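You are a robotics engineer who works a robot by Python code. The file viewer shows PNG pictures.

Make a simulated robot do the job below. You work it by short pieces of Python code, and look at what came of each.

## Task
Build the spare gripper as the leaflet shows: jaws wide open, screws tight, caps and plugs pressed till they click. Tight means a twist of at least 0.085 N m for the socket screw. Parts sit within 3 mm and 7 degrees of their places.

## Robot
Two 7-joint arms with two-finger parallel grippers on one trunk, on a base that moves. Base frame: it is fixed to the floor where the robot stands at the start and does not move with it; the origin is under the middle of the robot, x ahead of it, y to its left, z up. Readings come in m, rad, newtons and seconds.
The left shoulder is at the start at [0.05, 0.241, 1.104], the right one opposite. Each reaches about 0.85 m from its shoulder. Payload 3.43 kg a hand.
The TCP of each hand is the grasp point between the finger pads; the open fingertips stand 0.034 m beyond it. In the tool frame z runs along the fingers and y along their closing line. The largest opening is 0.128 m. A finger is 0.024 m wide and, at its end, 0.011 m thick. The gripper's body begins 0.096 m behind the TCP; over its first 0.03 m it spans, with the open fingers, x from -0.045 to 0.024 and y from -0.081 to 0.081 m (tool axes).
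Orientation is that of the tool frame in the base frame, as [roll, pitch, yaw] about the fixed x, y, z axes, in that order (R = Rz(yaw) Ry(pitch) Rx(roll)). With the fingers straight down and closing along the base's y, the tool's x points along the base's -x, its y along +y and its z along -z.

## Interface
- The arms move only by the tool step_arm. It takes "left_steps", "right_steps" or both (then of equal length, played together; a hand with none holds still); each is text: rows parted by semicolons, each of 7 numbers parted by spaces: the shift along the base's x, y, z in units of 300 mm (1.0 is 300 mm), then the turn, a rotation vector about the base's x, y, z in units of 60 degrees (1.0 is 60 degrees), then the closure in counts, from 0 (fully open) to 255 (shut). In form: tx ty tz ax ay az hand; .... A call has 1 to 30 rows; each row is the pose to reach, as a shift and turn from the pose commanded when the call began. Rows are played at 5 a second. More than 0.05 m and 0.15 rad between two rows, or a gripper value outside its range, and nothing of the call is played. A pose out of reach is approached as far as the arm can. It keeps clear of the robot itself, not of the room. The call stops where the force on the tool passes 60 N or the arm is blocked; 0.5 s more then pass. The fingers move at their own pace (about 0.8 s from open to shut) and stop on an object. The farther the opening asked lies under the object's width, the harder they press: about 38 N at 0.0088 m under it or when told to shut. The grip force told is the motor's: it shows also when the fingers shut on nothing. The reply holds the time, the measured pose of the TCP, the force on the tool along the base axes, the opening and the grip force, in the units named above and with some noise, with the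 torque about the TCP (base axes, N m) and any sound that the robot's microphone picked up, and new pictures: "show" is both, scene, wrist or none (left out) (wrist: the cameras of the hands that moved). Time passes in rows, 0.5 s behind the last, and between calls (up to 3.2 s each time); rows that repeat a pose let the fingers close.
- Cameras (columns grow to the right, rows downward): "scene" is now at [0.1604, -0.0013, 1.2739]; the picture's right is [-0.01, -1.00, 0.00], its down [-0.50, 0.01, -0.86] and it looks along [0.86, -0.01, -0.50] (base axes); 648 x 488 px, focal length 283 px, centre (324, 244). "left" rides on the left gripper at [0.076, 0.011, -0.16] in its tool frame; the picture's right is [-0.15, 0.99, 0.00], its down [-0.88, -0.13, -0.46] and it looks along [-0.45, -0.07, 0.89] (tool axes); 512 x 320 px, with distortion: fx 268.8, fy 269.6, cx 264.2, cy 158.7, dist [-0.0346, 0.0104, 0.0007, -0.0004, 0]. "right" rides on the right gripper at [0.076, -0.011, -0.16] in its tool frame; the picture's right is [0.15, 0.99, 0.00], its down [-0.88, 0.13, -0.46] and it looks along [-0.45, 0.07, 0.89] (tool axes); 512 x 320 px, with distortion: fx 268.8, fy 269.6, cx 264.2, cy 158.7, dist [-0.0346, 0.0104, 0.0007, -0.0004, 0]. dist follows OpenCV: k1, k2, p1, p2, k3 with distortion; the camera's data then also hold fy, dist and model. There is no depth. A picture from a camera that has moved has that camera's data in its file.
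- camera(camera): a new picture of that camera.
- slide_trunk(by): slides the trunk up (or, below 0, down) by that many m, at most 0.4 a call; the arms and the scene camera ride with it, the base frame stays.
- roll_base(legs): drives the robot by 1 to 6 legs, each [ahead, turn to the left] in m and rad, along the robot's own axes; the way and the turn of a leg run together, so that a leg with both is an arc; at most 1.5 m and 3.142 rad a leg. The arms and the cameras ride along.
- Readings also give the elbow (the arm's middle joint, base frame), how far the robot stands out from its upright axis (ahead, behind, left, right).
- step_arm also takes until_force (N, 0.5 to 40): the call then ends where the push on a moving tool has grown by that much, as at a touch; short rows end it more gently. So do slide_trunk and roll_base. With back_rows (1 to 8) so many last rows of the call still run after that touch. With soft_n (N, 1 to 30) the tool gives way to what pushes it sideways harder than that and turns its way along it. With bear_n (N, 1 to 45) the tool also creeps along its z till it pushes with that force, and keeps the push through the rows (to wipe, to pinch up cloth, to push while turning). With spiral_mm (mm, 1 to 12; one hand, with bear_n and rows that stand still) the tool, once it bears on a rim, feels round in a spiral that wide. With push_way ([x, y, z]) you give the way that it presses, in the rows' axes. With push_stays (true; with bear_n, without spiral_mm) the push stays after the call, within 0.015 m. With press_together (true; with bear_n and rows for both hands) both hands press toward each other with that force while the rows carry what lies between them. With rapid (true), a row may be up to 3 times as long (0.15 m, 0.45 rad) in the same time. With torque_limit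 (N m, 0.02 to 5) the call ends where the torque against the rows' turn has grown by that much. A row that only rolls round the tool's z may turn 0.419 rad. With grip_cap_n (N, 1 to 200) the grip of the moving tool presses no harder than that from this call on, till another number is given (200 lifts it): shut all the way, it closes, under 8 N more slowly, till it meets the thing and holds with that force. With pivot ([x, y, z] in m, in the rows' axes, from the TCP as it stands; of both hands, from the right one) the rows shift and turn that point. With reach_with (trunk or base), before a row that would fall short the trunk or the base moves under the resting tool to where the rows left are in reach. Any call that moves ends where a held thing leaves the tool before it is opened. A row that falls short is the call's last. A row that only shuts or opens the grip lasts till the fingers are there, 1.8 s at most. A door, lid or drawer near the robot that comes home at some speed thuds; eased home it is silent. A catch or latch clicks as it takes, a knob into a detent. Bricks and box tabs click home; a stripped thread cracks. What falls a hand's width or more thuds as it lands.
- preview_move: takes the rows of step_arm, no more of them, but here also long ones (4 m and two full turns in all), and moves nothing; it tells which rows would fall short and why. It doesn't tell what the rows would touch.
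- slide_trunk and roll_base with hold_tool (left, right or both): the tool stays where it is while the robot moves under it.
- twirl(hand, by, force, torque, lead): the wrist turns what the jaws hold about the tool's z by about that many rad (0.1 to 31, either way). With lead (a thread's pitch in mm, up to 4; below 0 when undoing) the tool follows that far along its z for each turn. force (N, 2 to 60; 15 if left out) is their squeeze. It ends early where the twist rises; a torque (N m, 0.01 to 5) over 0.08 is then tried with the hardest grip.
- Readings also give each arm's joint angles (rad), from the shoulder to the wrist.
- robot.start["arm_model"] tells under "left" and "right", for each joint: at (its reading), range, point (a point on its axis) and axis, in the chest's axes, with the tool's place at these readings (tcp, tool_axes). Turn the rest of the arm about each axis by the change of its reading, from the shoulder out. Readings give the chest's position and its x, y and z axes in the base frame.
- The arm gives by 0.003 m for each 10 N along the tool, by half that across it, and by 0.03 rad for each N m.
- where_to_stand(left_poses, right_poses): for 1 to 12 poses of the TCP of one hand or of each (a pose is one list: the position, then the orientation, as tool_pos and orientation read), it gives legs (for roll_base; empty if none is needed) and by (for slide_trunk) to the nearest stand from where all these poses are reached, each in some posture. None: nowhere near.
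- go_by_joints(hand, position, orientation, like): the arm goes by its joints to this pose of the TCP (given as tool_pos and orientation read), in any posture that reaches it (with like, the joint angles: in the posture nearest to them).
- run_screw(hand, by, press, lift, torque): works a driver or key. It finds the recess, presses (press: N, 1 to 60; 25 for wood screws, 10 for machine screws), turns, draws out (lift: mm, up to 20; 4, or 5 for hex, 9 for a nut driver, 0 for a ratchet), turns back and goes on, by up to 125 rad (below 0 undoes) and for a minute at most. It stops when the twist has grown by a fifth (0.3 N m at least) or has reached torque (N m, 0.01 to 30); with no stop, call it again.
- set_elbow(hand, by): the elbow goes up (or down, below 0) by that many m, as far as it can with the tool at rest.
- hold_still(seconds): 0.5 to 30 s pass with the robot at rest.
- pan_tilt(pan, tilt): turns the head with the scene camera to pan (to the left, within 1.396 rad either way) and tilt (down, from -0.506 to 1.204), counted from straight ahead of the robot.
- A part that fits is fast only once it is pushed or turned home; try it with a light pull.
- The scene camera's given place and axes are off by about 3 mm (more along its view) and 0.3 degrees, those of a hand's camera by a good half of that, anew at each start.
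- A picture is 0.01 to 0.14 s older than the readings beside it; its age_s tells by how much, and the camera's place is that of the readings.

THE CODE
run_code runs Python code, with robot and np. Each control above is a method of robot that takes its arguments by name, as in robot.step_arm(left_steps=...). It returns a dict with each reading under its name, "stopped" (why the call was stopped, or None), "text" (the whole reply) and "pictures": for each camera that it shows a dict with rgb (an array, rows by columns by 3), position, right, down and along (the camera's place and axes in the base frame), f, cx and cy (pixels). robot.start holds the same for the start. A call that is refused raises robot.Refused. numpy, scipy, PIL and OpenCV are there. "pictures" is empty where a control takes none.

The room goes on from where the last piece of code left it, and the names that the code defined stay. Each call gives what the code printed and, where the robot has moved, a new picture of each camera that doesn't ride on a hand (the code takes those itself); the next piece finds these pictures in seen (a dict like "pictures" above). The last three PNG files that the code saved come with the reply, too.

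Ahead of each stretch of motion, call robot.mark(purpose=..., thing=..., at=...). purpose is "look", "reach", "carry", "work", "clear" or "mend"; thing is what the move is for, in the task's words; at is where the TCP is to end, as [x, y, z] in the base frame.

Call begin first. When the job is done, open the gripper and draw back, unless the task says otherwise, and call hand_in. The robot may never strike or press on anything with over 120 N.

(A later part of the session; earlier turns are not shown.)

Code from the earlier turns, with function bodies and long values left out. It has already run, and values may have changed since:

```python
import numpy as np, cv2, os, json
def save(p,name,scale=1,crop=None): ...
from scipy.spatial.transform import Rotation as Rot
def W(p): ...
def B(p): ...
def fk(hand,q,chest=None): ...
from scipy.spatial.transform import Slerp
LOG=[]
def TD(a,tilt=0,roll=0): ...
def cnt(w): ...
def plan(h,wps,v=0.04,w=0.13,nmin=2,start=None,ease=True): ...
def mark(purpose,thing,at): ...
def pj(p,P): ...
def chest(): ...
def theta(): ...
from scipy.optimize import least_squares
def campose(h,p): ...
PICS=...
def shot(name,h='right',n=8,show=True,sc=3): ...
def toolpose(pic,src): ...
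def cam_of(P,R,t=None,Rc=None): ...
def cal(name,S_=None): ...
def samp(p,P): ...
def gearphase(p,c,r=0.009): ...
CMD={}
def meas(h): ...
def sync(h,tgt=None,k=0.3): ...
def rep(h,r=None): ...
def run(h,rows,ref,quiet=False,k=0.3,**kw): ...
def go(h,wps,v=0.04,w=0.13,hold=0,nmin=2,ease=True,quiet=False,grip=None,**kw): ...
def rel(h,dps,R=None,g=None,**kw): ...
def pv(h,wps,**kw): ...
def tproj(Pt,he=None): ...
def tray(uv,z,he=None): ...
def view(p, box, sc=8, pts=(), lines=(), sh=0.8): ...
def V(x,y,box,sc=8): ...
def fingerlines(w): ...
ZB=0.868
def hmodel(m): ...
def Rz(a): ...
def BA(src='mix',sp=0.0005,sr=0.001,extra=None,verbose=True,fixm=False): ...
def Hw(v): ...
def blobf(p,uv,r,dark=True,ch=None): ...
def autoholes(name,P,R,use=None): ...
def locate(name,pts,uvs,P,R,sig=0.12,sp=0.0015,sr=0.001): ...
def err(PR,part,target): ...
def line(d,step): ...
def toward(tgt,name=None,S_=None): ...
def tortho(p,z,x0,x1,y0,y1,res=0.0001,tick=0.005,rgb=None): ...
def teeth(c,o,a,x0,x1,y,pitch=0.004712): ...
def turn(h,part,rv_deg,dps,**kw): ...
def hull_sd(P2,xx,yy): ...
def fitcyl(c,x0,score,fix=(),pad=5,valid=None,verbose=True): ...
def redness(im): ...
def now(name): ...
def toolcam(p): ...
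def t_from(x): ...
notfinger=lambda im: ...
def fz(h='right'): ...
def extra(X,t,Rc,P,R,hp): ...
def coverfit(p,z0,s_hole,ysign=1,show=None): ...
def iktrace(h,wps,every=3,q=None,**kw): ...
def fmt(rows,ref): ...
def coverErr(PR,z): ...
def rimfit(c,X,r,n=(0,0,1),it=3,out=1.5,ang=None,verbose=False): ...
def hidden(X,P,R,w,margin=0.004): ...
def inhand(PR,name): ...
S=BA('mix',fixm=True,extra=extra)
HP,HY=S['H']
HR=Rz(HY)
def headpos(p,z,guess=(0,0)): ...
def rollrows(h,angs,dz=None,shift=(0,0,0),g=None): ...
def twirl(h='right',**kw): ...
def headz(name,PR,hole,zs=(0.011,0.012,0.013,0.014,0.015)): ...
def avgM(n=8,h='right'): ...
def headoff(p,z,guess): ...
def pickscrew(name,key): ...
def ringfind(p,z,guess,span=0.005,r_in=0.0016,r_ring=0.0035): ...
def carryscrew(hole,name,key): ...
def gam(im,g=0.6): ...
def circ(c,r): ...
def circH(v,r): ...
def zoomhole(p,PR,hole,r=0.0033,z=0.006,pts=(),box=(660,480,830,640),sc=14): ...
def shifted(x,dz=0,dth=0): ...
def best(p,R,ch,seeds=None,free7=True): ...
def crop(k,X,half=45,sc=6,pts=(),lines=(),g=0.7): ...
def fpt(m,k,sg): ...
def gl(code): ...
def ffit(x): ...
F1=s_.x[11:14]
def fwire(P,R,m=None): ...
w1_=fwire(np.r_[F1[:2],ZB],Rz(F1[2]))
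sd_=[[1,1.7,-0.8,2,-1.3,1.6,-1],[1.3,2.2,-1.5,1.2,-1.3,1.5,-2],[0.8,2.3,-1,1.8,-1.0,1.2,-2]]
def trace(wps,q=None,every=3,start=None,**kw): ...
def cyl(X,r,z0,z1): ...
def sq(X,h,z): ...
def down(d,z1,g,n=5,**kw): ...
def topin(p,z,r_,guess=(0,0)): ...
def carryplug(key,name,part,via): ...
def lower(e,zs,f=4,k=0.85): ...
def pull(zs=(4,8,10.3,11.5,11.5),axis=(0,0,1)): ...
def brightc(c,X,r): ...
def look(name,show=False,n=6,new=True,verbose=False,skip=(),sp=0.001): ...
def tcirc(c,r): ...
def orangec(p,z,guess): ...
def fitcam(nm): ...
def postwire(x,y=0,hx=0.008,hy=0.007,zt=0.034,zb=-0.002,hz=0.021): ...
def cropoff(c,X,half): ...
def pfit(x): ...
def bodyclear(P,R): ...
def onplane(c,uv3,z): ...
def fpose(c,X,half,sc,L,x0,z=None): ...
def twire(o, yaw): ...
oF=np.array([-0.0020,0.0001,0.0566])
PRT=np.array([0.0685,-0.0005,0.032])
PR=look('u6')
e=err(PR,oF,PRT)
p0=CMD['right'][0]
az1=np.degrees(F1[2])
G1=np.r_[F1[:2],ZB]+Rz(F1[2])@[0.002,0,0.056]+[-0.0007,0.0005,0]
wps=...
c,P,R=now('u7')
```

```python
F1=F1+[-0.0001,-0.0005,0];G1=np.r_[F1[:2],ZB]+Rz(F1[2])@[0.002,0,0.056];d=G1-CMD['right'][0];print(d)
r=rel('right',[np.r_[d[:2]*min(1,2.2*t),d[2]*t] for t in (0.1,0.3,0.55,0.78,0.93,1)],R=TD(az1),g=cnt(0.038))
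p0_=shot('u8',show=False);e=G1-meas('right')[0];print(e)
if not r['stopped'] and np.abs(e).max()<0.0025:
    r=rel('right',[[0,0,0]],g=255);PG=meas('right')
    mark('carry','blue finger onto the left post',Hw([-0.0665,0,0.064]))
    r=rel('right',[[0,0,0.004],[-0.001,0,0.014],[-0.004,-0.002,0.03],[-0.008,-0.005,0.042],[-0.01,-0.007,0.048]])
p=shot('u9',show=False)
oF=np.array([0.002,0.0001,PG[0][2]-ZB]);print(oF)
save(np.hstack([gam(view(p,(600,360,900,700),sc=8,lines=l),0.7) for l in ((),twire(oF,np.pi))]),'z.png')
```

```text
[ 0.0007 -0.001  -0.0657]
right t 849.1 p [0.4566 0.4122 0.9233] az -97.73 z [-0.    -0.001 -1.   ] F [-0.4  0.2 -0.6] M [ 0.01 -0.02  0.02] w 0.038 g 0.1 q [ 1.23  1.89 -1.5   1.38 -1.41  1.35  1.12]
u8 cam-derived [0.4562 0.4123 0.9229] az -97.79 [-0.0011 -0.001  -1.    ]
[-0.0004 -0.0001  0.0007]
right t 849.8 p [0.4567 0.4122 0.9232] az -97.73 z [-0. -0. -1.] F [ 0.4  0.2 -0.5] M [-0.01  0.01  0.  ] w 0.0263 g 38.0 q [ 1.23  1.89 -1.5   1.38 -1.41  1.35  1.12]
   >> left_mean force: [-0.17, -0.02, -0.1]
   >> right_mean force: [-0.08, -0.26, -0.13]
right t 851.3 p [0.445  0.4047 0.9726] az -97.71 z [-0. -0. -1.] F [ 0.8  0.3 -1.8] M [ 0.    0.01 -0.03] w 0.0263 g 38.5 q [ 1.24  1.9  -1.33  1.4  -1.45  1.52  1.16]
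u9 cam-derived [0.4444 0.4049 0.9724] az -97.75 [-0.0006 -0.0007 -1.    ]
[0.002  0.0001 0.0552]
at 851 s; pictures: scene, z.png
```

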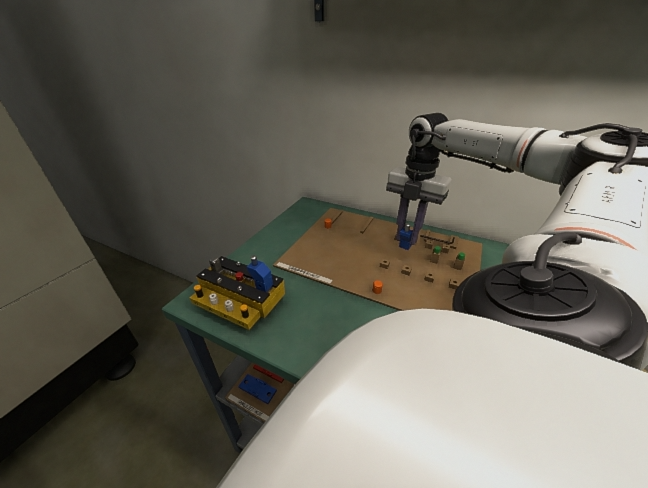

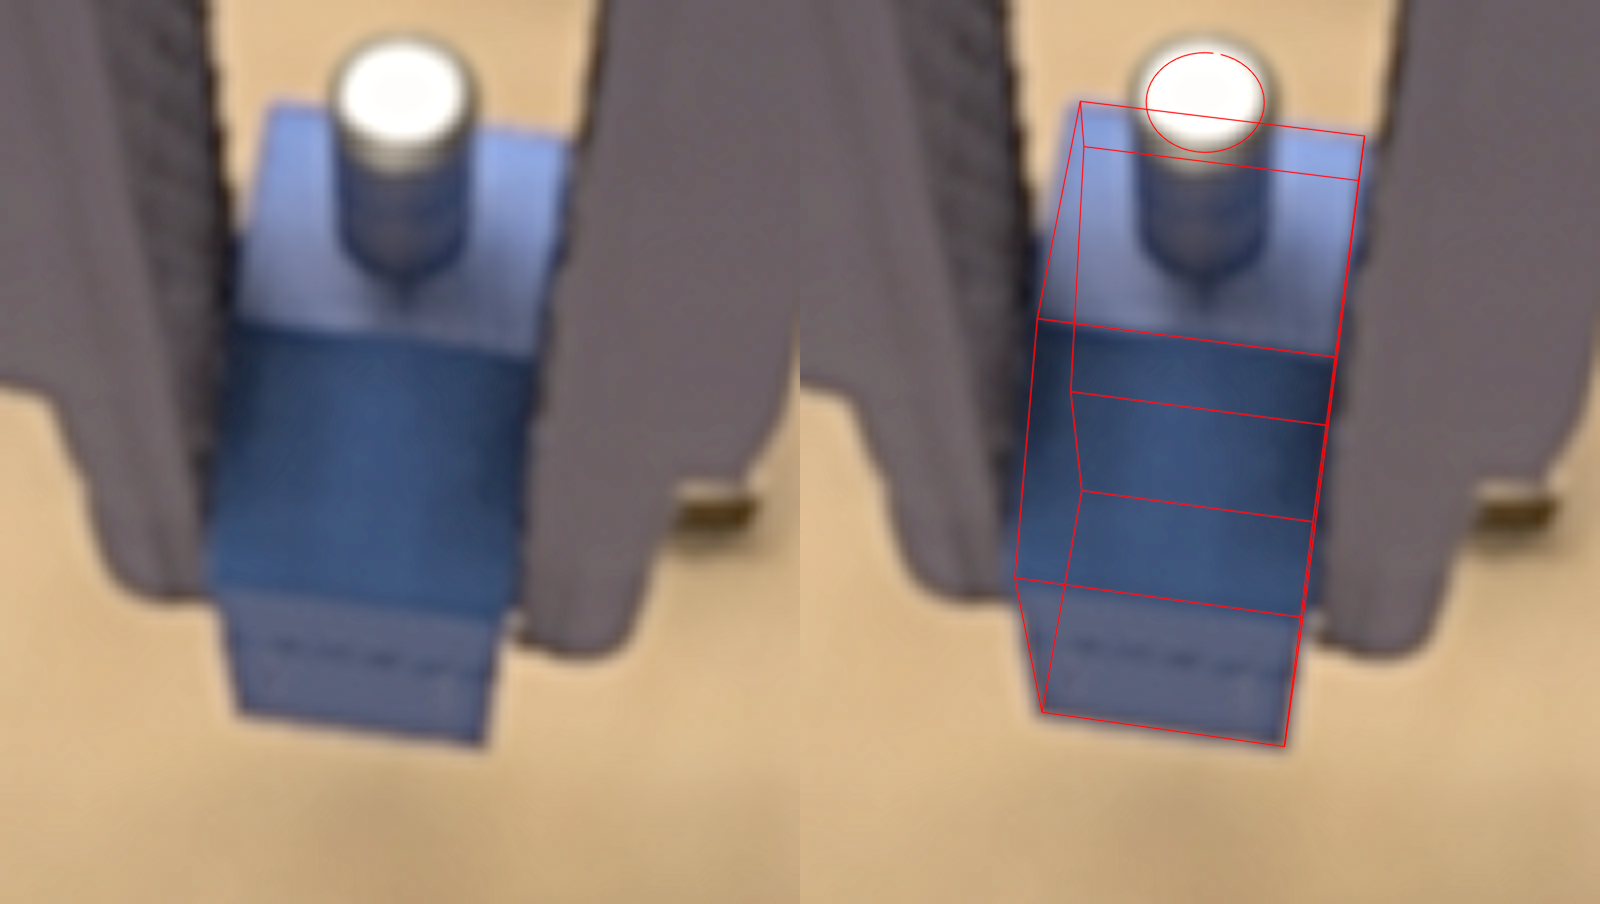

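```python
oF=np.array([0.0021,0.0002,0.0552]);Rg=TD(np.degrees(HY));PLT=np.array([-0.0685,0.0002,0.032]);tgt=Hw(PLT+[0,0,0.006])-Rg@oF
wps=[([0.385,0.37,1.012],TD(-84)),([0.17,0.225,1.038],TD(-26)),(tgt+[0.008,0.014,0.02],TD(-2)),(tgt+[0,0,0.007],Rg),(tgt,Rg)]
pv('right',wps,w=0.14);r=go('right',wps,w=0.14,hold=1)
PR=look('u10',show=True);e=err(PR,oF,PLT)
c=dict(cam_of(*PR),rgb=u10['rgb']);save(np.hstack([crop(c,Hw([-0.0685,0,0.04]),half=50,sc=8,lines=l) for l in ((),postwire(-0.0685,0.0002,0.0075,0.0075,0.032,0.001,0.02))]),'z.png')
```

```text
17 rows: every row is in reach
right t 855.0 p [0.0802 0.1094 1.0167] az 0.08 z [ 0.001  0.001 -1.   ] F [ 0.7  0.2 -1.2] M [ 0.01  0.01 -0.02] w 0.0263 g 38.5 q [ 1.46  0.74 -1.12  1.04 -1.84  1.85  0.19]
u10 ['dbl', 'dfl'] corr mm [-0.45  0.28 -0.63  0.05  0.03 -0.12] res [0.12 0.14] TCP in housing mm [-66.35  -0.02  91.75] z [ 0.0005  0.0011 -1.    ]
   to go mm [-0.08 -0.05 -4.55]
at 855 s; pictures: scene, u10.png, z.png
```

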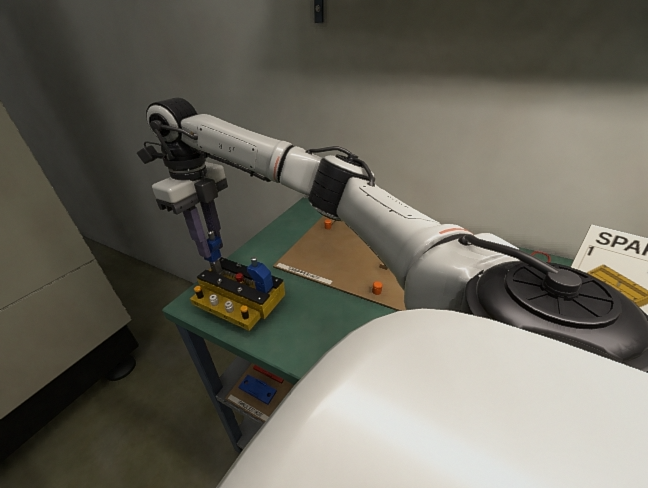

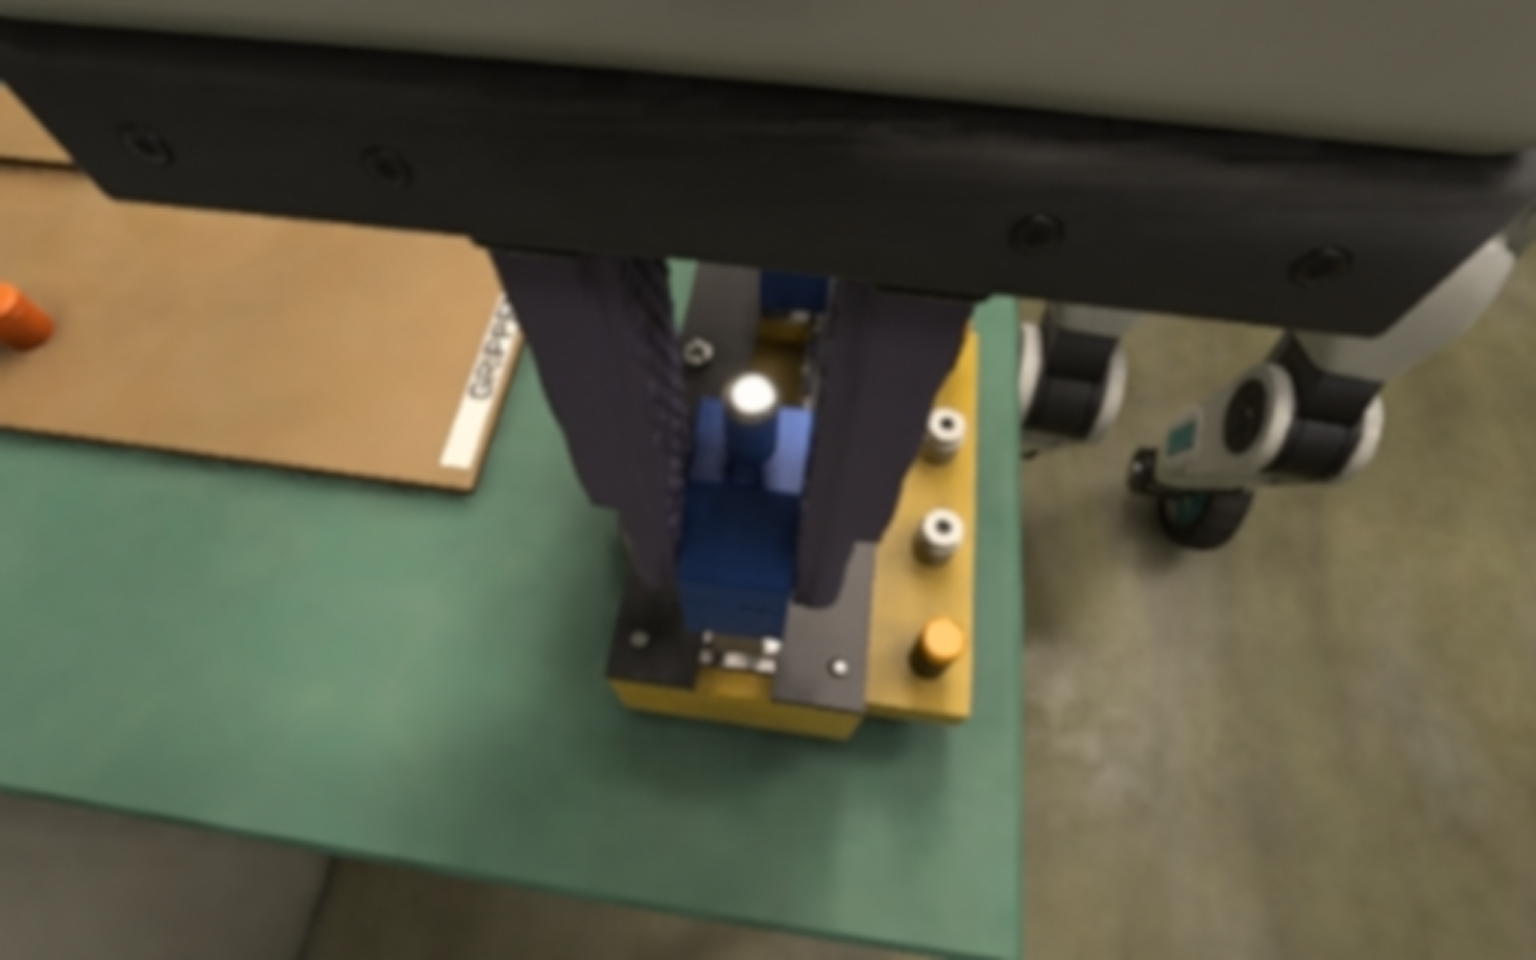

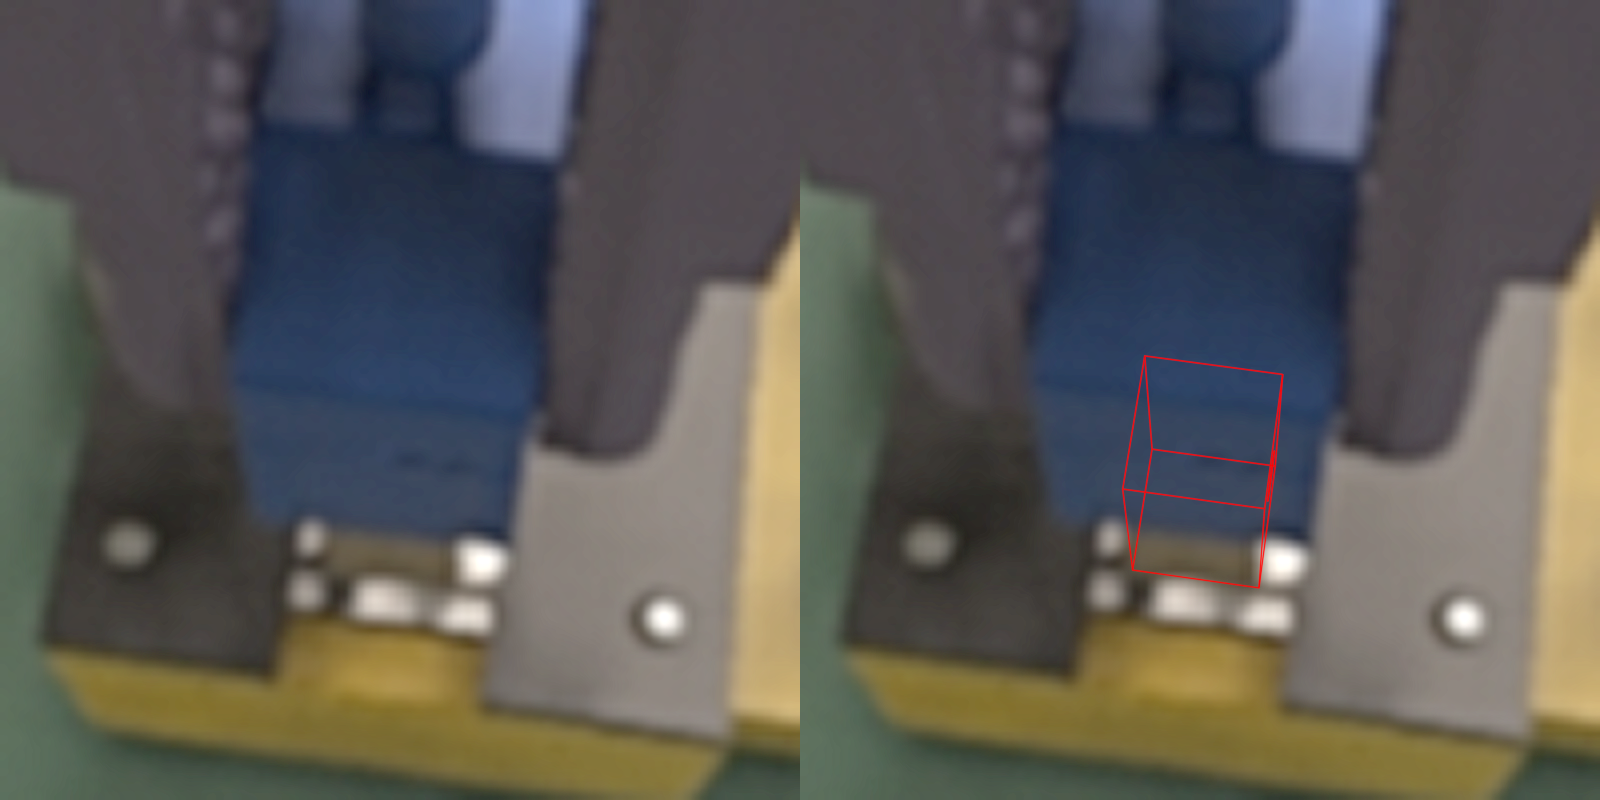

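```python
r=lower(e,[1,3,5,7,9,12,15,18,21,24,27,29,30.5,32,33.5,35,36],f=6,k=0.9)
PR=look('u11');e=err(PR,oF,PLT)
c=dict(cam_of(*PR),rgb=u11['rgb']);save(np.hstack([crop(c,Hw([-0.0685,0,0.02]),half=50,sc=8,lines=l) for l in ((),fwire(Hw([-0.0685,0,0.007]),HR))]),'z.png')
```

```text
right t 859.0 p [0.0794 0.1094 0.9863] az 0.08 z [ 0.001  0.001 -1.   ] F [-0.7  0.6  0.1] M [0.02 0.03 0.01] w 0.0263 g 38.0 q [ 1.4   0.74 -1.12  1.06 -1.85  1.79  0.19]
   >> stopped in row 17 (right hand): the force on the tool changed by as much as was asked; the commanded pose now lies on the row's line, as far along as the tool got
u11 ['dbl', 'dfl'] corr mm [-0.36 -0.35 -1.21 -0.03  0.01  0.01] res [0.17 0.15] TCP in housing mm [-67.12  -0.68  60.74] z [ 0.0014  0.0013 -1.    ]
   to go mm [ 0.64  0.61 26.47]
at 859 s; pictures: scene, z.png
```

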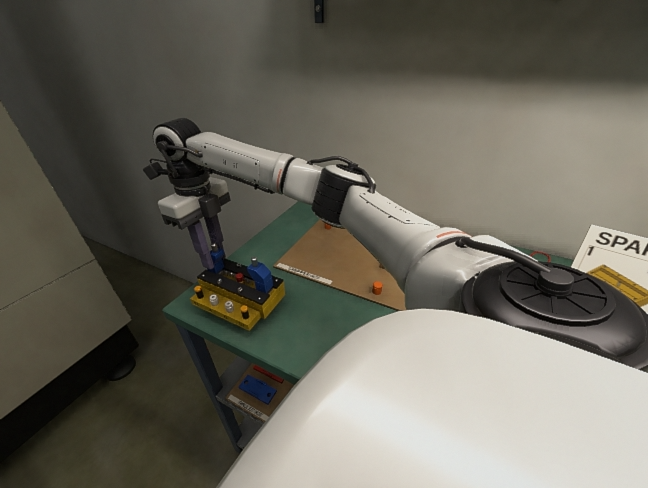

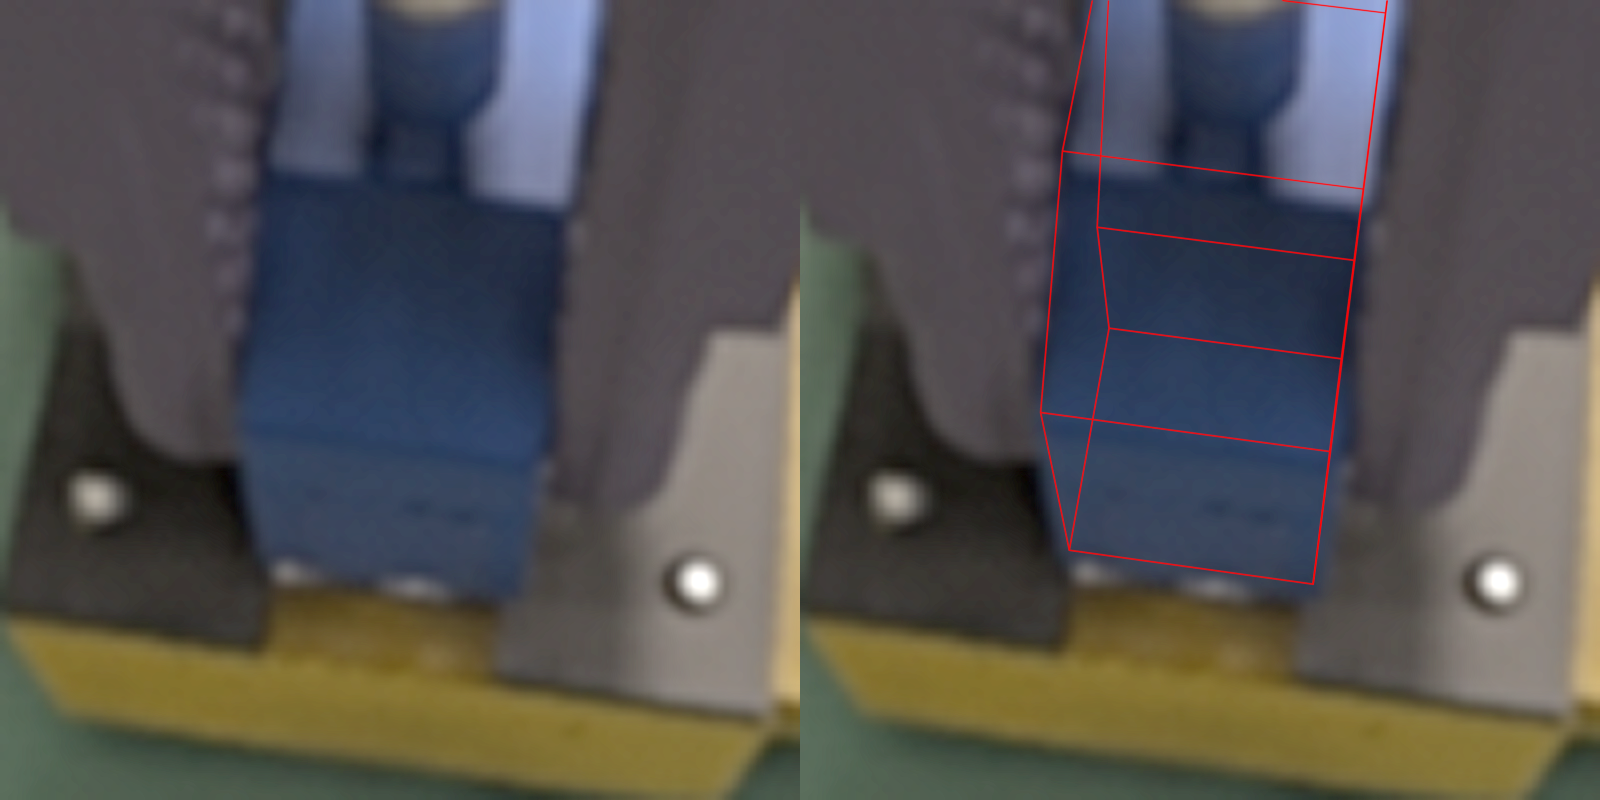

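```python
def bp(c,uv3,z,x0=(0.4,-0.2)):
    uv=np.array([511-(uv3[0]-1)/3,319-(uv3[1]-1)/3]);return np.round(least_squares(lambda x:pj(c,W(np.r_[x,z]))[0]-uv,x0,x_scale=1e-3).x,3)
c=cal('t1')
for z in (0.1,0.15): print('t1 wheel',z,[bp(c,u,z) for u in ((1005,567),(950,710),(945,650),(1025,600))])
for z in (0.35,0.45): print('t1 knee',z,[bp(c,u,z) for u in ((1000,700),(1120,775),(1060,600))])
print('chest',chest()[0],theta(),[ (l.get('stands out'),np.round(B(l['chest position']),3)) for l in LOG[:3] if 'stands out' in l], robot.start.get('stands out'))
print(robot.start['text'][:1500])
greenness=lambda s:np.clip((s[...,1]-s[...,0]*1.0)/(s.sum(-1)+30)*25+0.3,0,1)
for nm in ('u7','t16','s11','t23','t10'):
    for k in ('g1','g2'):
        X=S['X'][k]
        if hidden(X,*campose('right',PICS[nm][0]),PICS[nm][1]['right_width'],0.009): continue
        print(nm,k,end=' ');fitcyl(cal(nm),(X[0],X[1],0.896,0.007,0.0134),greenness,fix=(2,))
save(np.hstack([crop(nm,S['X'][k]-[0,0,0.008],half=20,sc=10) for nm,k in (('t16','g2'),('t10','g2'),('u7','g2'),('ra','g2'))]),'z.png')
```

```text
t1 wheel 0.1 [array([ 0.786, -0.116]), array([ 0.562, -0.116]), array([ 0.635, -0.082]), array([ 0.752, -0.157])]
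t1 wheel 0.15 [array([ 0.762, -0.109]), array([ 0.549, -0.109]), array([ 0.618, -0.076]), array([ 0.729, -0.148])]
t1 knee 0.35 [array([ 0.526, -0.124]), array([ 0.509, -0.255]), array([ 0.656, -0.147])]
t1 knee 0.45 [array([ 0.494, -0.106]), array([ 0.48 , -0.221]), array([ 0.609, -0.126])]
chest [ 0.6334 -0.3059  1.195 ] 86.69908254429933 [([0.446, 0.28, 0.502, 0.487], array([-0.197, -0.545,  1.104])), ([0.51, 0.28, 0.502, 0.582], array([ 0.622, -0.347,  1.105])), ([0.53, 0.28, 0.502, 0.588], array([ 0.622, -0.347,  1.105]))] [0.446, 0.28, 0.502, 0.487]
t: 0.0
left_tool_pos: [0.3871, 0.2096, 1.1451]
left_orientation: [-3.14, -0.001, -3.139]
left_force: [-0.2, -0.3, -0.3]
left_torque: [-0.01, 0.01, 0.05]
left_width: 0.1279
left_grip_force: 0.0
left_joint angles: [2.182, 0.747, -1.466, 1.676, 2.115, -2.011, 1.08]
left_elbow: [0.2435, 0.4355, 1.2429]
right_tool_pos: [0.401, -0.1828, 1.1204]
right_orientation: [3.141, -0.001, 3.14]
right_force: [0.7, -0.4, 0.2]
right_torque: [-0.01, 0.01, 0.0]
right_width: 0.1278
right_grip_force: 0.1
right_joint angles: [2.035, 0.675, -1.353, 1.681, -1.114, 2.011, -1.99]
right_elbow: [0.2738, -0.4189, 1.2217]
trunk travel left (down, up): [-0.275, 0.126]
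robot x, y, heading: [0.001, 0.0001, -0.001]
stands out: [0.446, 0.28, 0.502, 0.487]
chest position: [0.0002, 0.0001, 1.1036]
chest axes: [[1.0, 0.0, 0.0], [0.0, 1.0, 0.0], [0.0, 0.0, 1.0]]
head pan, tilt: [-0.014, 0.525]
u7 g1 cyl [0.5247 0.4457 0.896  0.008  0.0132] rms 0.114
u7 g2 cyl [0.586  0.4457 0.896  0.0078 0.0131] rms 0.114
s11 g1 cyl [0.5247 0.4449 0.896  0.0081 0.0114] rms 0.102
at 859 s; pictures: z.png
```

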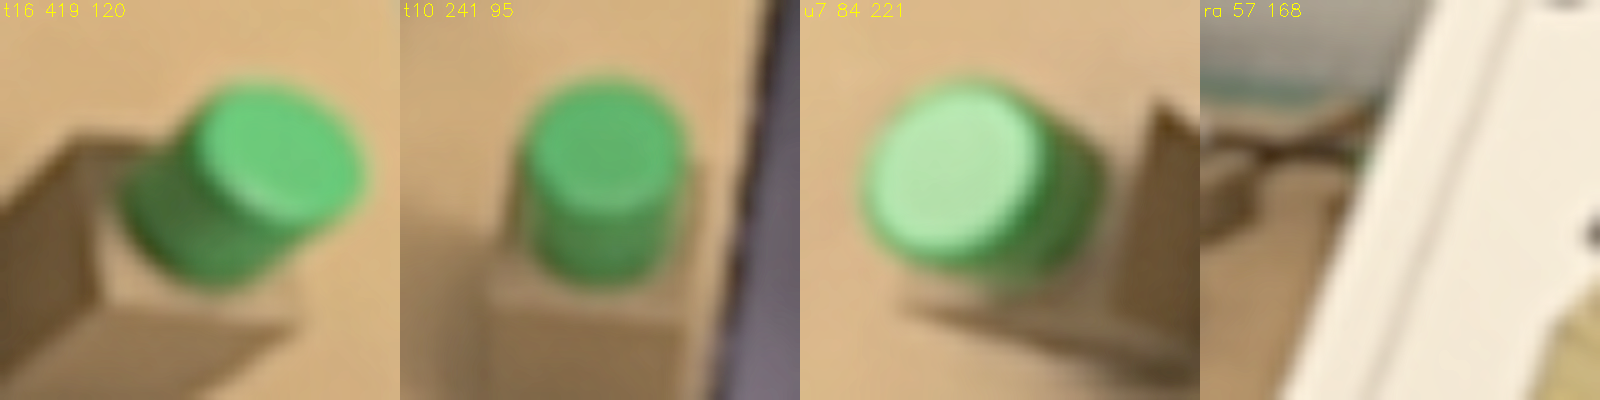

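```python
def stand(s,d,th,z=1.195):
    t=np.radians(th);f=np.array([-np.sin(t),np.cos(t),0]);return np.array([s,d,z]),np.c_[f,np.cross([0,0,1],f),[0,0,1]]
sdN=[[1.7,0.4,-2.2,1.3,-1.8,1.7,-0.8],[1.0,0.6,-1.0,1.6,-2.2,1.7,0],[0.4,0.5,-0.3,1.6,-2.2,1.5,0.5],[0.4,0.3,-0.2,1.6,-2.6,1.2,0.5]]
def ins(s,T,back=0.0): 
    R=TD(90,T);return np.array([s,0.0905-back,0.943])-R[:,2]*0.031,R
for s0,d0,th,z in ((0.633,-0.306,86.7,1.195),(0.633,-0.306,65,1.195),(0.55,-0.31,65,1.195),(0.5,-0.32,55,1.195),(0.45,-0.34,45,1.195),(0.45,-0.34,45,1.12),(0.40,-0.34,30,1.15)):
    ch=stand(s0,d0,th,z);print((s0,d0,th,z),'shoulder',np.round(fk('right',[0]*7,ch)[2][1],3))
    for T in (90,75,60):
        o=[]
        for s in (0.077,0.215):
            m,q,pts=best(*ins(s,T,0.035),ch,sdN);o.append('%.2f %s el %s'%(m,np.round(q[:6],1),np.round(pts[3],2)))
        mp=[best(np.array([s,0.4475,0.902])-TD(90,90-T)[:,2]*0.031+[0,0,h],TD(90,90-T),ch,sd_)[0] for s in (0.523,0.583) for h in (0,0.05)]
        print('  T',T,'|',' | '.join(o),'| pick',np.round(mp,2))
    print('  oc2',[round(best(np.array([0.187,0.4766,0.885])-TD(120,t)[:,2]*0.025,TD(120,t),ch,sd_)[0],2) for t in (0,15,25)])
```

```text
(0.633, -0.306, 86.7, 1.195) shoulder [ 0.597 -0.062  1.195]
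  T 90 | 0.00 [ 1.3 -0.1 -2.4  0.5 -2.3  2. ] el [ 0.3 -0.1  1.1] | -9.00 [ 1.7  0.  -2.6  1.5 -1.7  2. ] el [ 0.29 -0.05  1.22] | pick [0.58 0.53 0.46 0.42]
  T 75 | 0.09 [ 1.5 -0.  -2.4  0.9 -2.   1.9] el [ 0.29 -0.06  1.17] | 0.06 [ 1.8  0.1 -2.5  1.6 -1.6  1.9] el [ 0.29 -0.03  1.24] | pick [0.43 0.41 0.3  0.27]
  T 60 | 0.20 [ 1.7  0.1 -2.3  1.1 -1.8  1.8] el [ 0.29 -0.02  1.22] | 0.18 [ 1.9  0.3 -2.4  1.8 -1.7  1.8] el [0.31 0.03 1.28] | pick [0.37 0.31 0.24 0.15]
  oc2 [-9, -9, np.float64(0.54)]
(0.633, -0.306, 65, 1.195) shoulder [ 0.69  -0.066  1.195]
  T 90 | -9.00 [ 1.2 -0.4 -2.   0.5 -2.9  1.9] el [ 0.4  -0.08  1.09] | -9.00 [ 1.5 -0.4 -2.6  1.1 -1.9  2. ] el [ 0.38 -0.07  1.17] | pick [0.54 0.48 0.52 0.63]
  T 75 | -9.00 [ 1.3 -0.4 -1.8  0.5 -2.7  1.8] el [ 0.39 -0.08  1.11] | 0.06 [ 1.7 -0.3 -2.4  1.2 -1.9  2. ] el [ 0.38 -0.04  1.2 ] | pick [0.66 0.73 0.81 0.74]
  T 60 | -9.00 [ 1.4 -0.4 -1.7  0.4 -2.6  1.7] el [ 0.38 -0.08  1.14] | 0.20 [ 1.8 -0.2 -2.3  1.4 -1.7  1.8] el [ 0.39 -0.    1.25] | pick [0.75 0.73 0.67 0.65]
  oc2 [-9, -9, -9]
(0.55, -0.31, 65, 1.195) shoulder [ 0.607 -0.07   1.195]
  T 90 | -9.00 [ 1.2 -0.4 -2.2  0.5 -2.6  2. ] el [ 0.32 -0.09  1.09] | -9.00 [ 1.7 -0.4 -2.6  1.5 -1.7  2. ] el [ 0.3  -0.06  1.22] | pick [0.52 0.59 0.52 0.51]
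  T 75 | 0.06 [ 1.5 -0.3 -2.3  0.8 -2.1  2. ] el [ 0.3  -0.06  1.16] | 0.08 [ 1.8 -0.3 -2.4  1.6 -1.7  1.9] el [ 0.3  -0.03  1.25] | pick [0.79 0.73 0.68 0.64]
  T 60 | 0.18 [ 1.7 -0.2 -2.2  1.  -1.9  1.8] el [ 0.3  -0.02  1.21] | 0.23 [ 1.9 -0.1 -2.3  1.7 -1.6  1.8] el [0.32 0.01 1.28] | pick [0.66 0.64 0.59 0.55]
  oc2 [-9, -9, np.float64(0.48)]
(0.5, -0.32, 55, 1.195) shoulder [ 0.597 -0.094  1.195]
  T 90 | -9.00 [ 1.2 -0.4 -2.1  0.7 -2.8  2. ] el [ 0.31 -0.06  1.09] | 0.15 [ 0.1 -0.2 -0.8  1.5 -1.7 -1.8] el [ 0.5  -0.14  0.9 ] | pick [0.53 0.43 0.44 0.41]
  T 75 | 0.00 [ 1.5 -0.4 -2.2  1.  -2.2  2. ] el [ 0.29 -0.05  1.16] | 0.06 [ 1.8 -0.3 -2.4  1.7 -1.7  1.9] el [ 0.3  -0.03  1.24] | pick [0.71 0.76 0.71 0.68]
  T 60 | 0.10 [ 1.6 -0.3 -2.1  1.1 -2.   1.8] el [ 0.3  -0.01  1.21] | 0.22 [ 1.9 -0.2 -2.3  1.8 -1.7  1.8] el [0.32 0.01 1.28] | pick [0.75 0.73 0.72 0.7 ]
  oc2 [-9, -9, np.float64(0.34)]
(0.45, -0.34, 45, 1.195) shoulder [ 0.585 -0.134  1.195]
  T 90 | -9.00 [ 1.2 -0.4 -2.1  0.9 -2.9  2. ] el [ 0.31 -0.05  1.09] | 0.21 [ 0.1 -0.2 -0.9  1.6 -1.7 -1.7] el [ 0.51 -0.16  0.9 ] | pick [0.33 0.33 0.25 0.25]
  T 75 | 0.00 [ 0.7 -0.4 -1.1  1.1 -0.9 -1.9] el [ 0.36 -0.11  0.98] | 0.16 [ 0.1 -0.2 -0.9  1.8 -1.5 -1.8] el [ 0.49 -0.17  0.9 ] | pick [0.66 0.63 0.55 0.53]
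  T 60 | 0.07 [ 1.6 -0.3 -2.1  1.2 -2.1  1.9] el [ 0.3  -0.01  1.2 ] | 0.19 [ 1.9 -0.2 -2.2  1.9 -1.8  1.8] el [0.33 0.01 1.28] | pick [0.79 0.76 0.84 0.84]
  oc2 [-9, -9, -9]
(0.45, -0.34, 45, 1.12) shoulder [ 0.585 -0.134  1.12 ]
  T 90 | 0.00 [ 0.7 -0.4 -1.1  1.1 -1.2 -2. ] el [ 0.36 -0.1   0.91] | 0.18 [ 0.1 -0.2 -1.   1.8 -1.7 -1.8] el [ 0.49 -0.15  0.83] | pick [0.32 0.28 0.24 0.21]
  T 75 | -9.00 [ 0.7 -0.4 -1.   1.3 -1.  -2. ] el [ 0.35 -0.09  0.92] | 0.09 [ 0.2 -0.3 -0.9  1.9 -1.5 -1.9] el [ 0.46 -0.16  0.84] | pick [0.58 0.49 0.52 0.48]
  T 60 | 0.08 [ 1.9 -0.3 -2.   1.3 -1.9  1.8] el [ 0.31 -0.02  1.2 ] | 0.22 [ 2.2 -0.2 -2.1  2.  -1.6  1.7] el [ 0.35 -0.    1.28] | pick [0.7  0.66 0.81 0.75]
  oc2 [-9, -9, -9]
(0.4, -0.34, 30, 1.15) shoulder [ 0.584 -0.176  1.15 ]
  T 90 | -9.00 [ 0.7 -0.4 -1.5  1.2 -0.9 -2. ] el [ 0.37 -0.08  0.94] | 0.22 [ 0.1 -0.2 -1.1  1.7 -1.6 -1.7] el [ 0.5  -0.18  0.85] | pick [-9 -9 -9 -9]
  T 75 | -9.00 [ 1.5 -0.4 -2.   1.4 -2.5  2. ] el [ 0.33 -0.    1.13] | 0.13 [ 0.1 -0.3 -1.1  1.9 -1.4 -1.8] el [ 0.47 -0.18  0.86] | pick [0.48 0.46 0.39 0.37]
  T 60 | -9.00 [ 0.8 -0.4 -1.2  1.4 -0.6 -2. ] el [ 0.37 -0.07  0.95] | 0.13 [ 2.  -0.3 -2.1  1.9 -1.8  1.8] el [0.36 0.01 1.27] | pick [0.79 0.75 0.68 0.64]
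  oc2 [-9, -9, -9]
at 859 s; pictures: none, as the robot has not moved
```

```python
TT=65;RP=TD(0,90-TT);RI=Rz(HY)@TD(-90,-TT);cH=np.array([-0.0007,0.0001,0.033]);uP=np.array([np.cos(np.radians(TT)),0,np.sin(np.radians(TT))]);print(RP@uP,RI@uP)
GX={'g1':np.array([0.5235,0.4470,0.9025]),'g2':np.array([0.5840,0.4470,0.9025])}
p0=CMD['right'][0];gp=GX['g1']-RP@cH;print(gp)
wA=[(p0+[0,0,0.03],TD(0)),(p0+[0.004,0.008,0.066],TD(0)),([0.20,0.25,1.055],TD(0,8),cnt(0.032)),([0.44,0.425,1.0],TD(0,23),cnt(0.027)),(gp+[-0.004,0,0.045],RP),(gp+[0,0,0.03],RP)]
q=trace(wA+[(gp,RP)],w=0.14,every=4);pv('right',wA+[(gp,RP)],w=0.14)
def pinway(p0,sx,back=0.036):
    tg=Hw([sx,-0.020-back,0.0187])-RI@cH
    sl=Slerp([0,1],Rot.from_matrix([RP,RI]));Rm=lambda t:sl(t).as_matrix()
    return [(p0+[-0.02,-0.03,0.035],Rm(0.04)),([0.40,0.24,1.04],Rm(0.36)),([0.31,0.07,1.045],Rm(0.7)),(tg+[0.03 if sx>0 else 0.06,-0.03,0.045],Rm(0.94)),(tg+[0.002,-0.012,0.006],RI),(tg,RI)],tg
for sx in (0.0685,-0.0692):
    wB,tg=pinway(gp+[0,0,0.035],sx);print(sx);trace(wB+[(tg+[0,0.036,0],RI)],q=q,start=(gp+[0,0,0.035],RP),w=0.14,every=3)
```

```text
[ 0.  0. -1.] [-0.0036  1.     -0.    ]
[0.5089 0.4469 0.9321]
0 [0.0794 0.1094 0.9984] [ 1.42  0.74 -1.12  1.06 -1.85  1.81  0.2 ] 0.0 elbow [0.37  0.148 1.167] [0.348 0.388]
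4 [0.1196 0.1643 1.0543] [ 1.52  0.84 -1.11  1.04 -1.82  1.97  0.09] 0.0 elbow [0.39  0.169 1.193] [0.341 0.37 ]
8 [0.2264 0.2742 1.0537] [ 1.64  1.16 -1.35  1.11 -1.69  2.01 -0.12] 0.0 elbow [0.472 0.222 1.209] [0.282 0.284]
12 [0.3334 0.3622 1.0316] [ 1.76  1.38 -1.59  1.09 -1.72  2.01 -0.38] 0.0 elbow [0.537 0.242 1.209] [0.22 0.22]
16 [0.4492 0.4289 0.9976] [ 1.72  1.57 -1.65  1.05 -1.84  1.97 -0.63] 0.0 elbow [0.596 0.248 1.196] [0.162 0.162]
20 [0.5089 0.4469 0.9321] [ 1.63  1.68 -1.8   1.07 -1.77  1.76 -0.68] 0.0 elbow [0.629 0.247 1.19 ] [0.133 0.133]
least clearance 0.132
21 rows: every row is in reach
0.0685
0 [0.5042 0.4403 0.977 ] [ 1.69  1.71 -1.67  1.13 -1.86  1.91 -0.66] 0.0 elbow [0.637 0.246 1.19 ] [0.128 0.128]
3 [0.4642 0.3716 1.019 ] [ 1.74  1.82 -1.54  1.57 -1.81  2.01 -0.19] 0.0 elbow [0.671 0.239 1.186] [0.107 0.107]
6 [0.4179 0.276  1.0371] [ 1.81  1.84 -1.52  2.03 -1.75  1.99  0.48] 0.0 elbow [0.677 0.238 1.181] [0.102 0.102]
9 [0.3721 0.1837 1.0425] [ 1.73  1.64 -1.47  2.34 -1.78  2.01  1.21] 0.0 elbow [0.617 0.248 1.197] [0.145 0.145]
12 [0.3262 0.0954 1.0448] [ 2.23  1.09 -2.14  2.41 -1.7   1.95  2.05] 0.0 elbow [0.482 0.213 1.283] [0.303 0.308]
15 [0.2804 0.0238 1.0335] [ 2.03  0.58 -2.11  2.19 -1.62  2.01  2.63] 0.0 elbow [0.361 0.107 1.304] [0.373 0.455]
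18 [0.2279 0.0007 0.9821] [ 1.85  0.26 -2.26  1.81 -1.65  2.    2.88] 0.0 elbow [0.307 0.021 1.268] [0.373 0.526]
21 [0.2148 0.0606 0.9576] [ 1.83  0.35 -2.38  1.78 -1.78  1.92  2.85] 0.0 elbow [0.314 0.049 1.257] [0.373 0.503]
least clearance 0.101
-0.0692
0 [0.5044 0.4406 0.9766] [ 1.69  1.71 -1.67  1.13 -1.86  1.91 -0.67] 0.0 elbow [0.637 0.246 1.19 ] [0.128 0.128]
3 [0.4661 0.3754 1.0179] [ 1.74  1.82 -1.54  1.55 -1.81  2.01 -0.21] 0.0 elbow [0.67  0.24  1.186] [0.108 0.108]
6 [0.4218 0.284  1.0362] [ 1.81  1.85 -1.52  2.   -1.76  2.    0.42] 0.0 elbow [0.679 0.237 1.18 ] [0.101 0.101]
9 [0.3791 0.1943 1.042 ] [ 1.81  1.69 -1.54  2.32 -1.78  2.    1.11] 0.0 elbow [0.63  0.247 1.192] [0.133 0.133]
12 [0.338  0.1056 1.0446] [-0.39  2.25  0.41  2.43 -1.57  1.57  1.97] 0.0 elbow [0.518 0.179 1.373] [0.336 0.35 ]
15 [0.2765 0.0449 1.0417] [-0.84  2.57  0.79  2.22 -1.55  1.75  2.43] 0.0 elbow [0.397 0.107 1.362] [0.373 0.454]
18 [0.1814 0.0011 1.0182] [-1.15  2.57  1.03  1.94 -1.79  1.95  2.48] 0.0465 elbow [0.356 0.107 1.295] [0.373 0.456]
21 [0.0896 0.0037 0.9752] [-1.15  2.57  0.91  1.79 -1.92  1.78  2.5 ] 0.103 elbow [0.356 0.108 1.293] [0.373 0.454]
24 [0.0771 0.0601 0.9576] [-1.15  2.57  0.8   1.71 -1.96  1.7   2.49] 0.0923 elbow [0.357 0.109 1.291] [0.372 0.453]
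least clearance 0.101
at 859 s; pictures: scene
```

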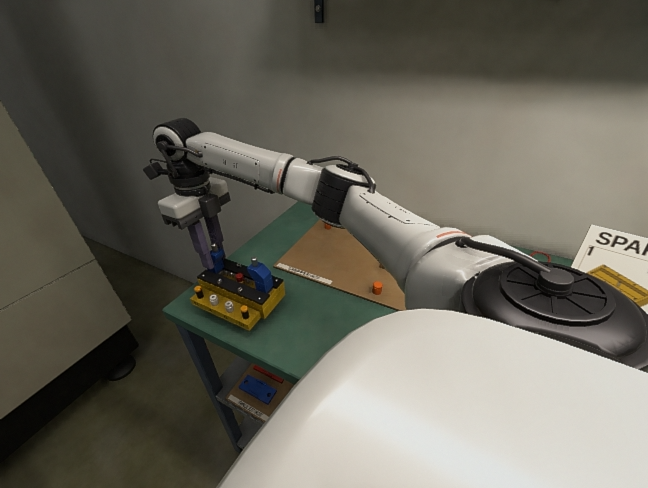

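```python
def pvlong(legs,n=30):
    rows=[];st=CMD['right']
    for wps in legs:
        rr,_=plan('right',wps,start=st,w=0.14);rows+=rr;st=rr[-1][:2]
    idx=np.unique(np.linspace(0,len(rows)-1,min(n,len(rows))).round().astype(int))
    return robot.preview_move(right_steps=fmt([rows[i] for i in idx],CMD['right']))['text']
def variant(T,azp,sx,key='g1',camup=True):
    t=90-T;RP=TD(azp,t) if camup else TD(azp,-t);RI=Rz(HY)@(TD(-90,-T) if camup else TD(90,T));gp=GX[key]-RP@cH;p0=CMD['right'][0]
    sl0=Slerp([0,1],Rot.from_matrix([CMD['right'][1],RP]))
    wA=[(p0+[0,0,0.03],TD(0)),(p0+[0.004,0.008,0.066],TD(0)),([0.20,0.25,1.055],sl0(0.3).as_matrix()),([0.45,0.41,1.0],sl0(0.92).as_matrix()),(gp+[0,0,0.03],RP),(gp,RP),(gp+[0,0,0.035],RP)]
    tg=Hw([sx,-0.056,0.0187])-RI@cH
    def Rm(k):   # tool z swings from the pick's to the insertion's, the roll goes along
        if camup: 
            zdir=np.radians(azp+(90-azp)*min(1,k*1.3));tl=t+(T-t)*k**1.5;return TD(np.degrees(zdir),tl,180*k)
        zdir=azp+180+(90-azp-180)*min(1,k*1.3);return TD(zdir,t+(T-t)*k**1.5,180*(1-k))
    p1=gp+[0,0,0.035]
    wB=[(p1+[-0.03,-0.03,0.035],Rm(0.06)),([0.38,0.29,1.04],Rm(0.3)),([0.29,0.16,1.075],Rm(0.55)),(tg+[0.04 if sx>0 else 0.09,0.01,0.1],Rm(0.8)),(tg+[0.01,-0.018,0.04],Rm(0.96)),(tg+[0.002,-0.008,0.006],RI),(tg,RI),(tg+[0,0.036,0],RI)]
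    return wA,wB,RP,RI,gp
for T,azp,cu in ((65,0,True),(65,45,True),(65,90,True),(60,45,True),(65,-90,False),(65,-135,False)):
    for sx in (0.0685,-0.0692):
        wA,wB,*_=variant(T,azp,sx,'g2' if sx>0 else 'g1',cu)
        try: print(T,azp,cu,sx,pvlong([wA,wB])[:420])
        except robot.Refused as ex: print(T,azp,cu,sx,'refused',ex)
```

```text
65 0 True 0.0685 right hand would fall short: row 26, 27, 28, 29, 30 (row 26: joint 2, 6 at its end (1 is at the shoulder); short by 0.02 m and 0.157 rad; another posture of the arm reaches the last pose; with reach_with the robot looks for a place from which the rows are in reach)
65 0 True -0.0692 right hand would fall short: row 11, 25, 26, 27, 28, 29, 30 (row 11: joint 3, 6 at its end (1 is at the shoulder); short by 0.04 m and 0.035 rad; another posture of the arm reaches the last pose; with reach_with the robot looks for a place from which the rows are in reach)
65 45 True 0.0685 right hand would fall short: row 26, 27, 28, 29, 30 (row 26: joint 2, 6 at its end (1 is at the shoulder); short by 0.02 m and 0.175 rad; another posture of the arm reaches the last pose; with reach_with the robot looks for a place from which the rows are in reach)
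65 45 True -0.0692 right hand would fall short: row 25, 26, 27, 28, 29, 30 (row 25: joint 1, 2, 6 at its end (1 is at the shoulder); short by 0.033 m and 0.14 rad; another posture of the arm reaches the last pose; with reach_with the robot looks for a place from which the rows are in reach)
65 90 True 0.0685 right hand would fall short: row 20, 26, 27, 28, 29, 30 (row 20: joint 6 at its end (1 is at the shoulder); short by 0.007 m and 0.035 rad; another posture of the arm reaches the last pose; with reach_with the robot looks for a place from which the rows are in reach)
65 90 True -0.0692 right hand would fall short: row 20, 25, 26, 27, 28, 29, 30 (row 20: joint 6 at its end (1 is at the shoulder); short by 0.028 m and 0.14 rad; another posture of the arm reaches the last pose; with reach_with the robot looks for a place from which the rows are in reach)
60 45 True 0.0685 right hand would fall short: row 26, 27, 28, 29, 30 (row 26: joint 2, 6 at its end (1 is at the shoulder); short by 0.009 m and 0.052 rad; another posture of the arm reaches the last pose; with reach_with the robot looks for a place from which the rows are in reach)
60 45 True -0.0692 right hand would fall short: row 25, 26, 27, 28, 29, 30 (row 25: joint 1, 2, 6 at its end (1 is at the shoulder); short by 0.025 m and 0.105 rad; another posture of the arm reaches the last pose; with reach_with the robot looks for a place from which the rows are in reach)
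65 -90 False 0.0685 right hand would fall short: row 20, 26, 27, 28, 29, 30 (row 20: joint 6 at its end (1 is at the shoulder); short by 0.013 m and 0.052 rad; another posture of the arm reaches the last pose; with reach_with the robot looks for a place from which the rows are in reach)
65 -90 False -0.0692 right hand would fall short: row 20, 25, 26, 27, 28, 29, 30 (row 20: joint 6 at its end (1 is at the shoulder); short by 0.034 m and 0.175 rad; another posture of the arm reaches the last pose; with reach_with the robot looks for a place from which the rows are in reach)
65 -135 False 0.0685 right hand would fall short: row 27, 28, 29, 30 (row 27: joint 2, 6 at its end (1 is at the shoulder); short by 0.026 m and 0.244 rad; another posture of the arm reaches the last pose; with reach_with the robot looks for a place from which the rows are in reach)
65 -135 False -0.0692 right hand would fall short: row 26, 27, 28, 29, 30 (row 26: joint 2, 6 at its end (1 is at the shoulder); short by 0.032 m and 0.175 rad; another posture of the arm reaches the last pose; with reach_with the robot looks for a place from which the rows are in reach)
at 859 s; pictures: scene
```

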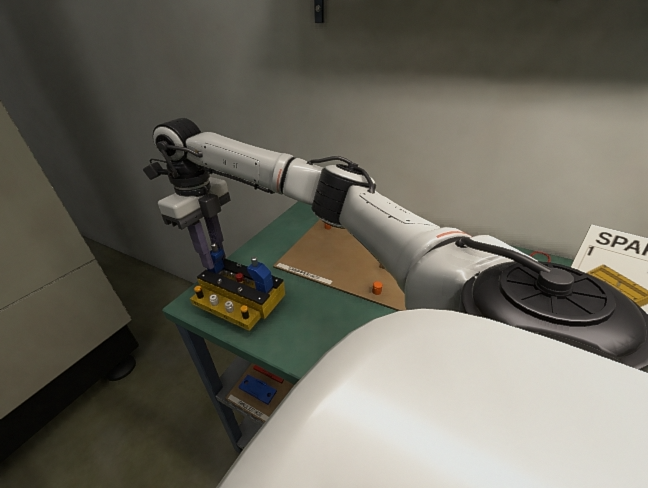

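```python
def variant(T,azp,sx,key='g1',cH_=None,hz=0.0187):
    cH_=cH if cH_ is None else cH_
    t=90-T;RP=TD(azp,t);RI=Rz(HY)@TD(-90,-T);gp=GX[key]-RP@cH_;p0=CMD['right'][0]
    sl0=Slerp([0,1],Rot.from_matrix([CMD['right'][1],RP]))
    wA=[(p0+[0,0,0.03],TD(0)),(p0+[0.004,0.008,0.066],TD(0)),([0.20,0.25,1.05],sl0(0.25).as_matrix()),([0.45,0.41,0.995],sl0(0.9).as_matrix()),(gp+[0,0,0.03],RP),(gp,RP),(gp+[0,0,0.035],RP)]
    tg=Hw([sx,-0.056,hz])-RI@cH_;p1=gp+[0,0,0.035]
    tl=lambda tx,az:Rot.from_euler('x',tx,degrees=True).as_matrix()@TD(az)
    sl1=Slerp([0,1],Rot.from_matrix([RP,tl(t,-10)]))
    wB=[(p1+[-0.03,-0.035,0.025],sl1(0.25).as_matrix()),([0.39,0.25,1.0],sl1(0.75).as_matrix()),([0.285,0.10,1.0],tl(t,-45))]
    wB+=[([0.235,0.03,0.995],tl(T-14,-78))] if sx>0 else [([0.2,0.025,1.0],tl(T-16,-72))]
    wB+=[(tg+[0.004,-0.012,0.012],tl(T-2,-89)),(tg,RI),(tg+[0,0.036,0],RI)]
    return wA,wB,RP,RI,gp
for T,azp in ((65,45),(60,45),(60,70),(55,45),(55,70),(55,90)):
    for sx in (0.0685,-0.0692):
        wA,wB,*_=variant(T,azp,sx,'g2' if sx>0 else 'g1')
        try: print(T,azp,sx,pvlong([wA,wB])[:200])
        except robot.Refused as ex: print(T,azp,sx,'refused',ex)
```

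```text
65 45 0.0685 every row is in reach
65 45 -0.0692 every row is in reach
60 45 0.0685 every row is in reach
60 45 -0.0692 every row is in reach
60 70 0.0685 every row is in reach
60 70 -0.0692 every row is in reach
55 45 0.0685 every row is in reach
55 45 -0.0692 every row is in reach
55 70 0.0685 every row is in reach
55 70 -0.0692 every row is in reach
55 90 0.0685 every row is in reach
55 90 -0.0692 every row is in reach
at 859 s; pictures: scene
```

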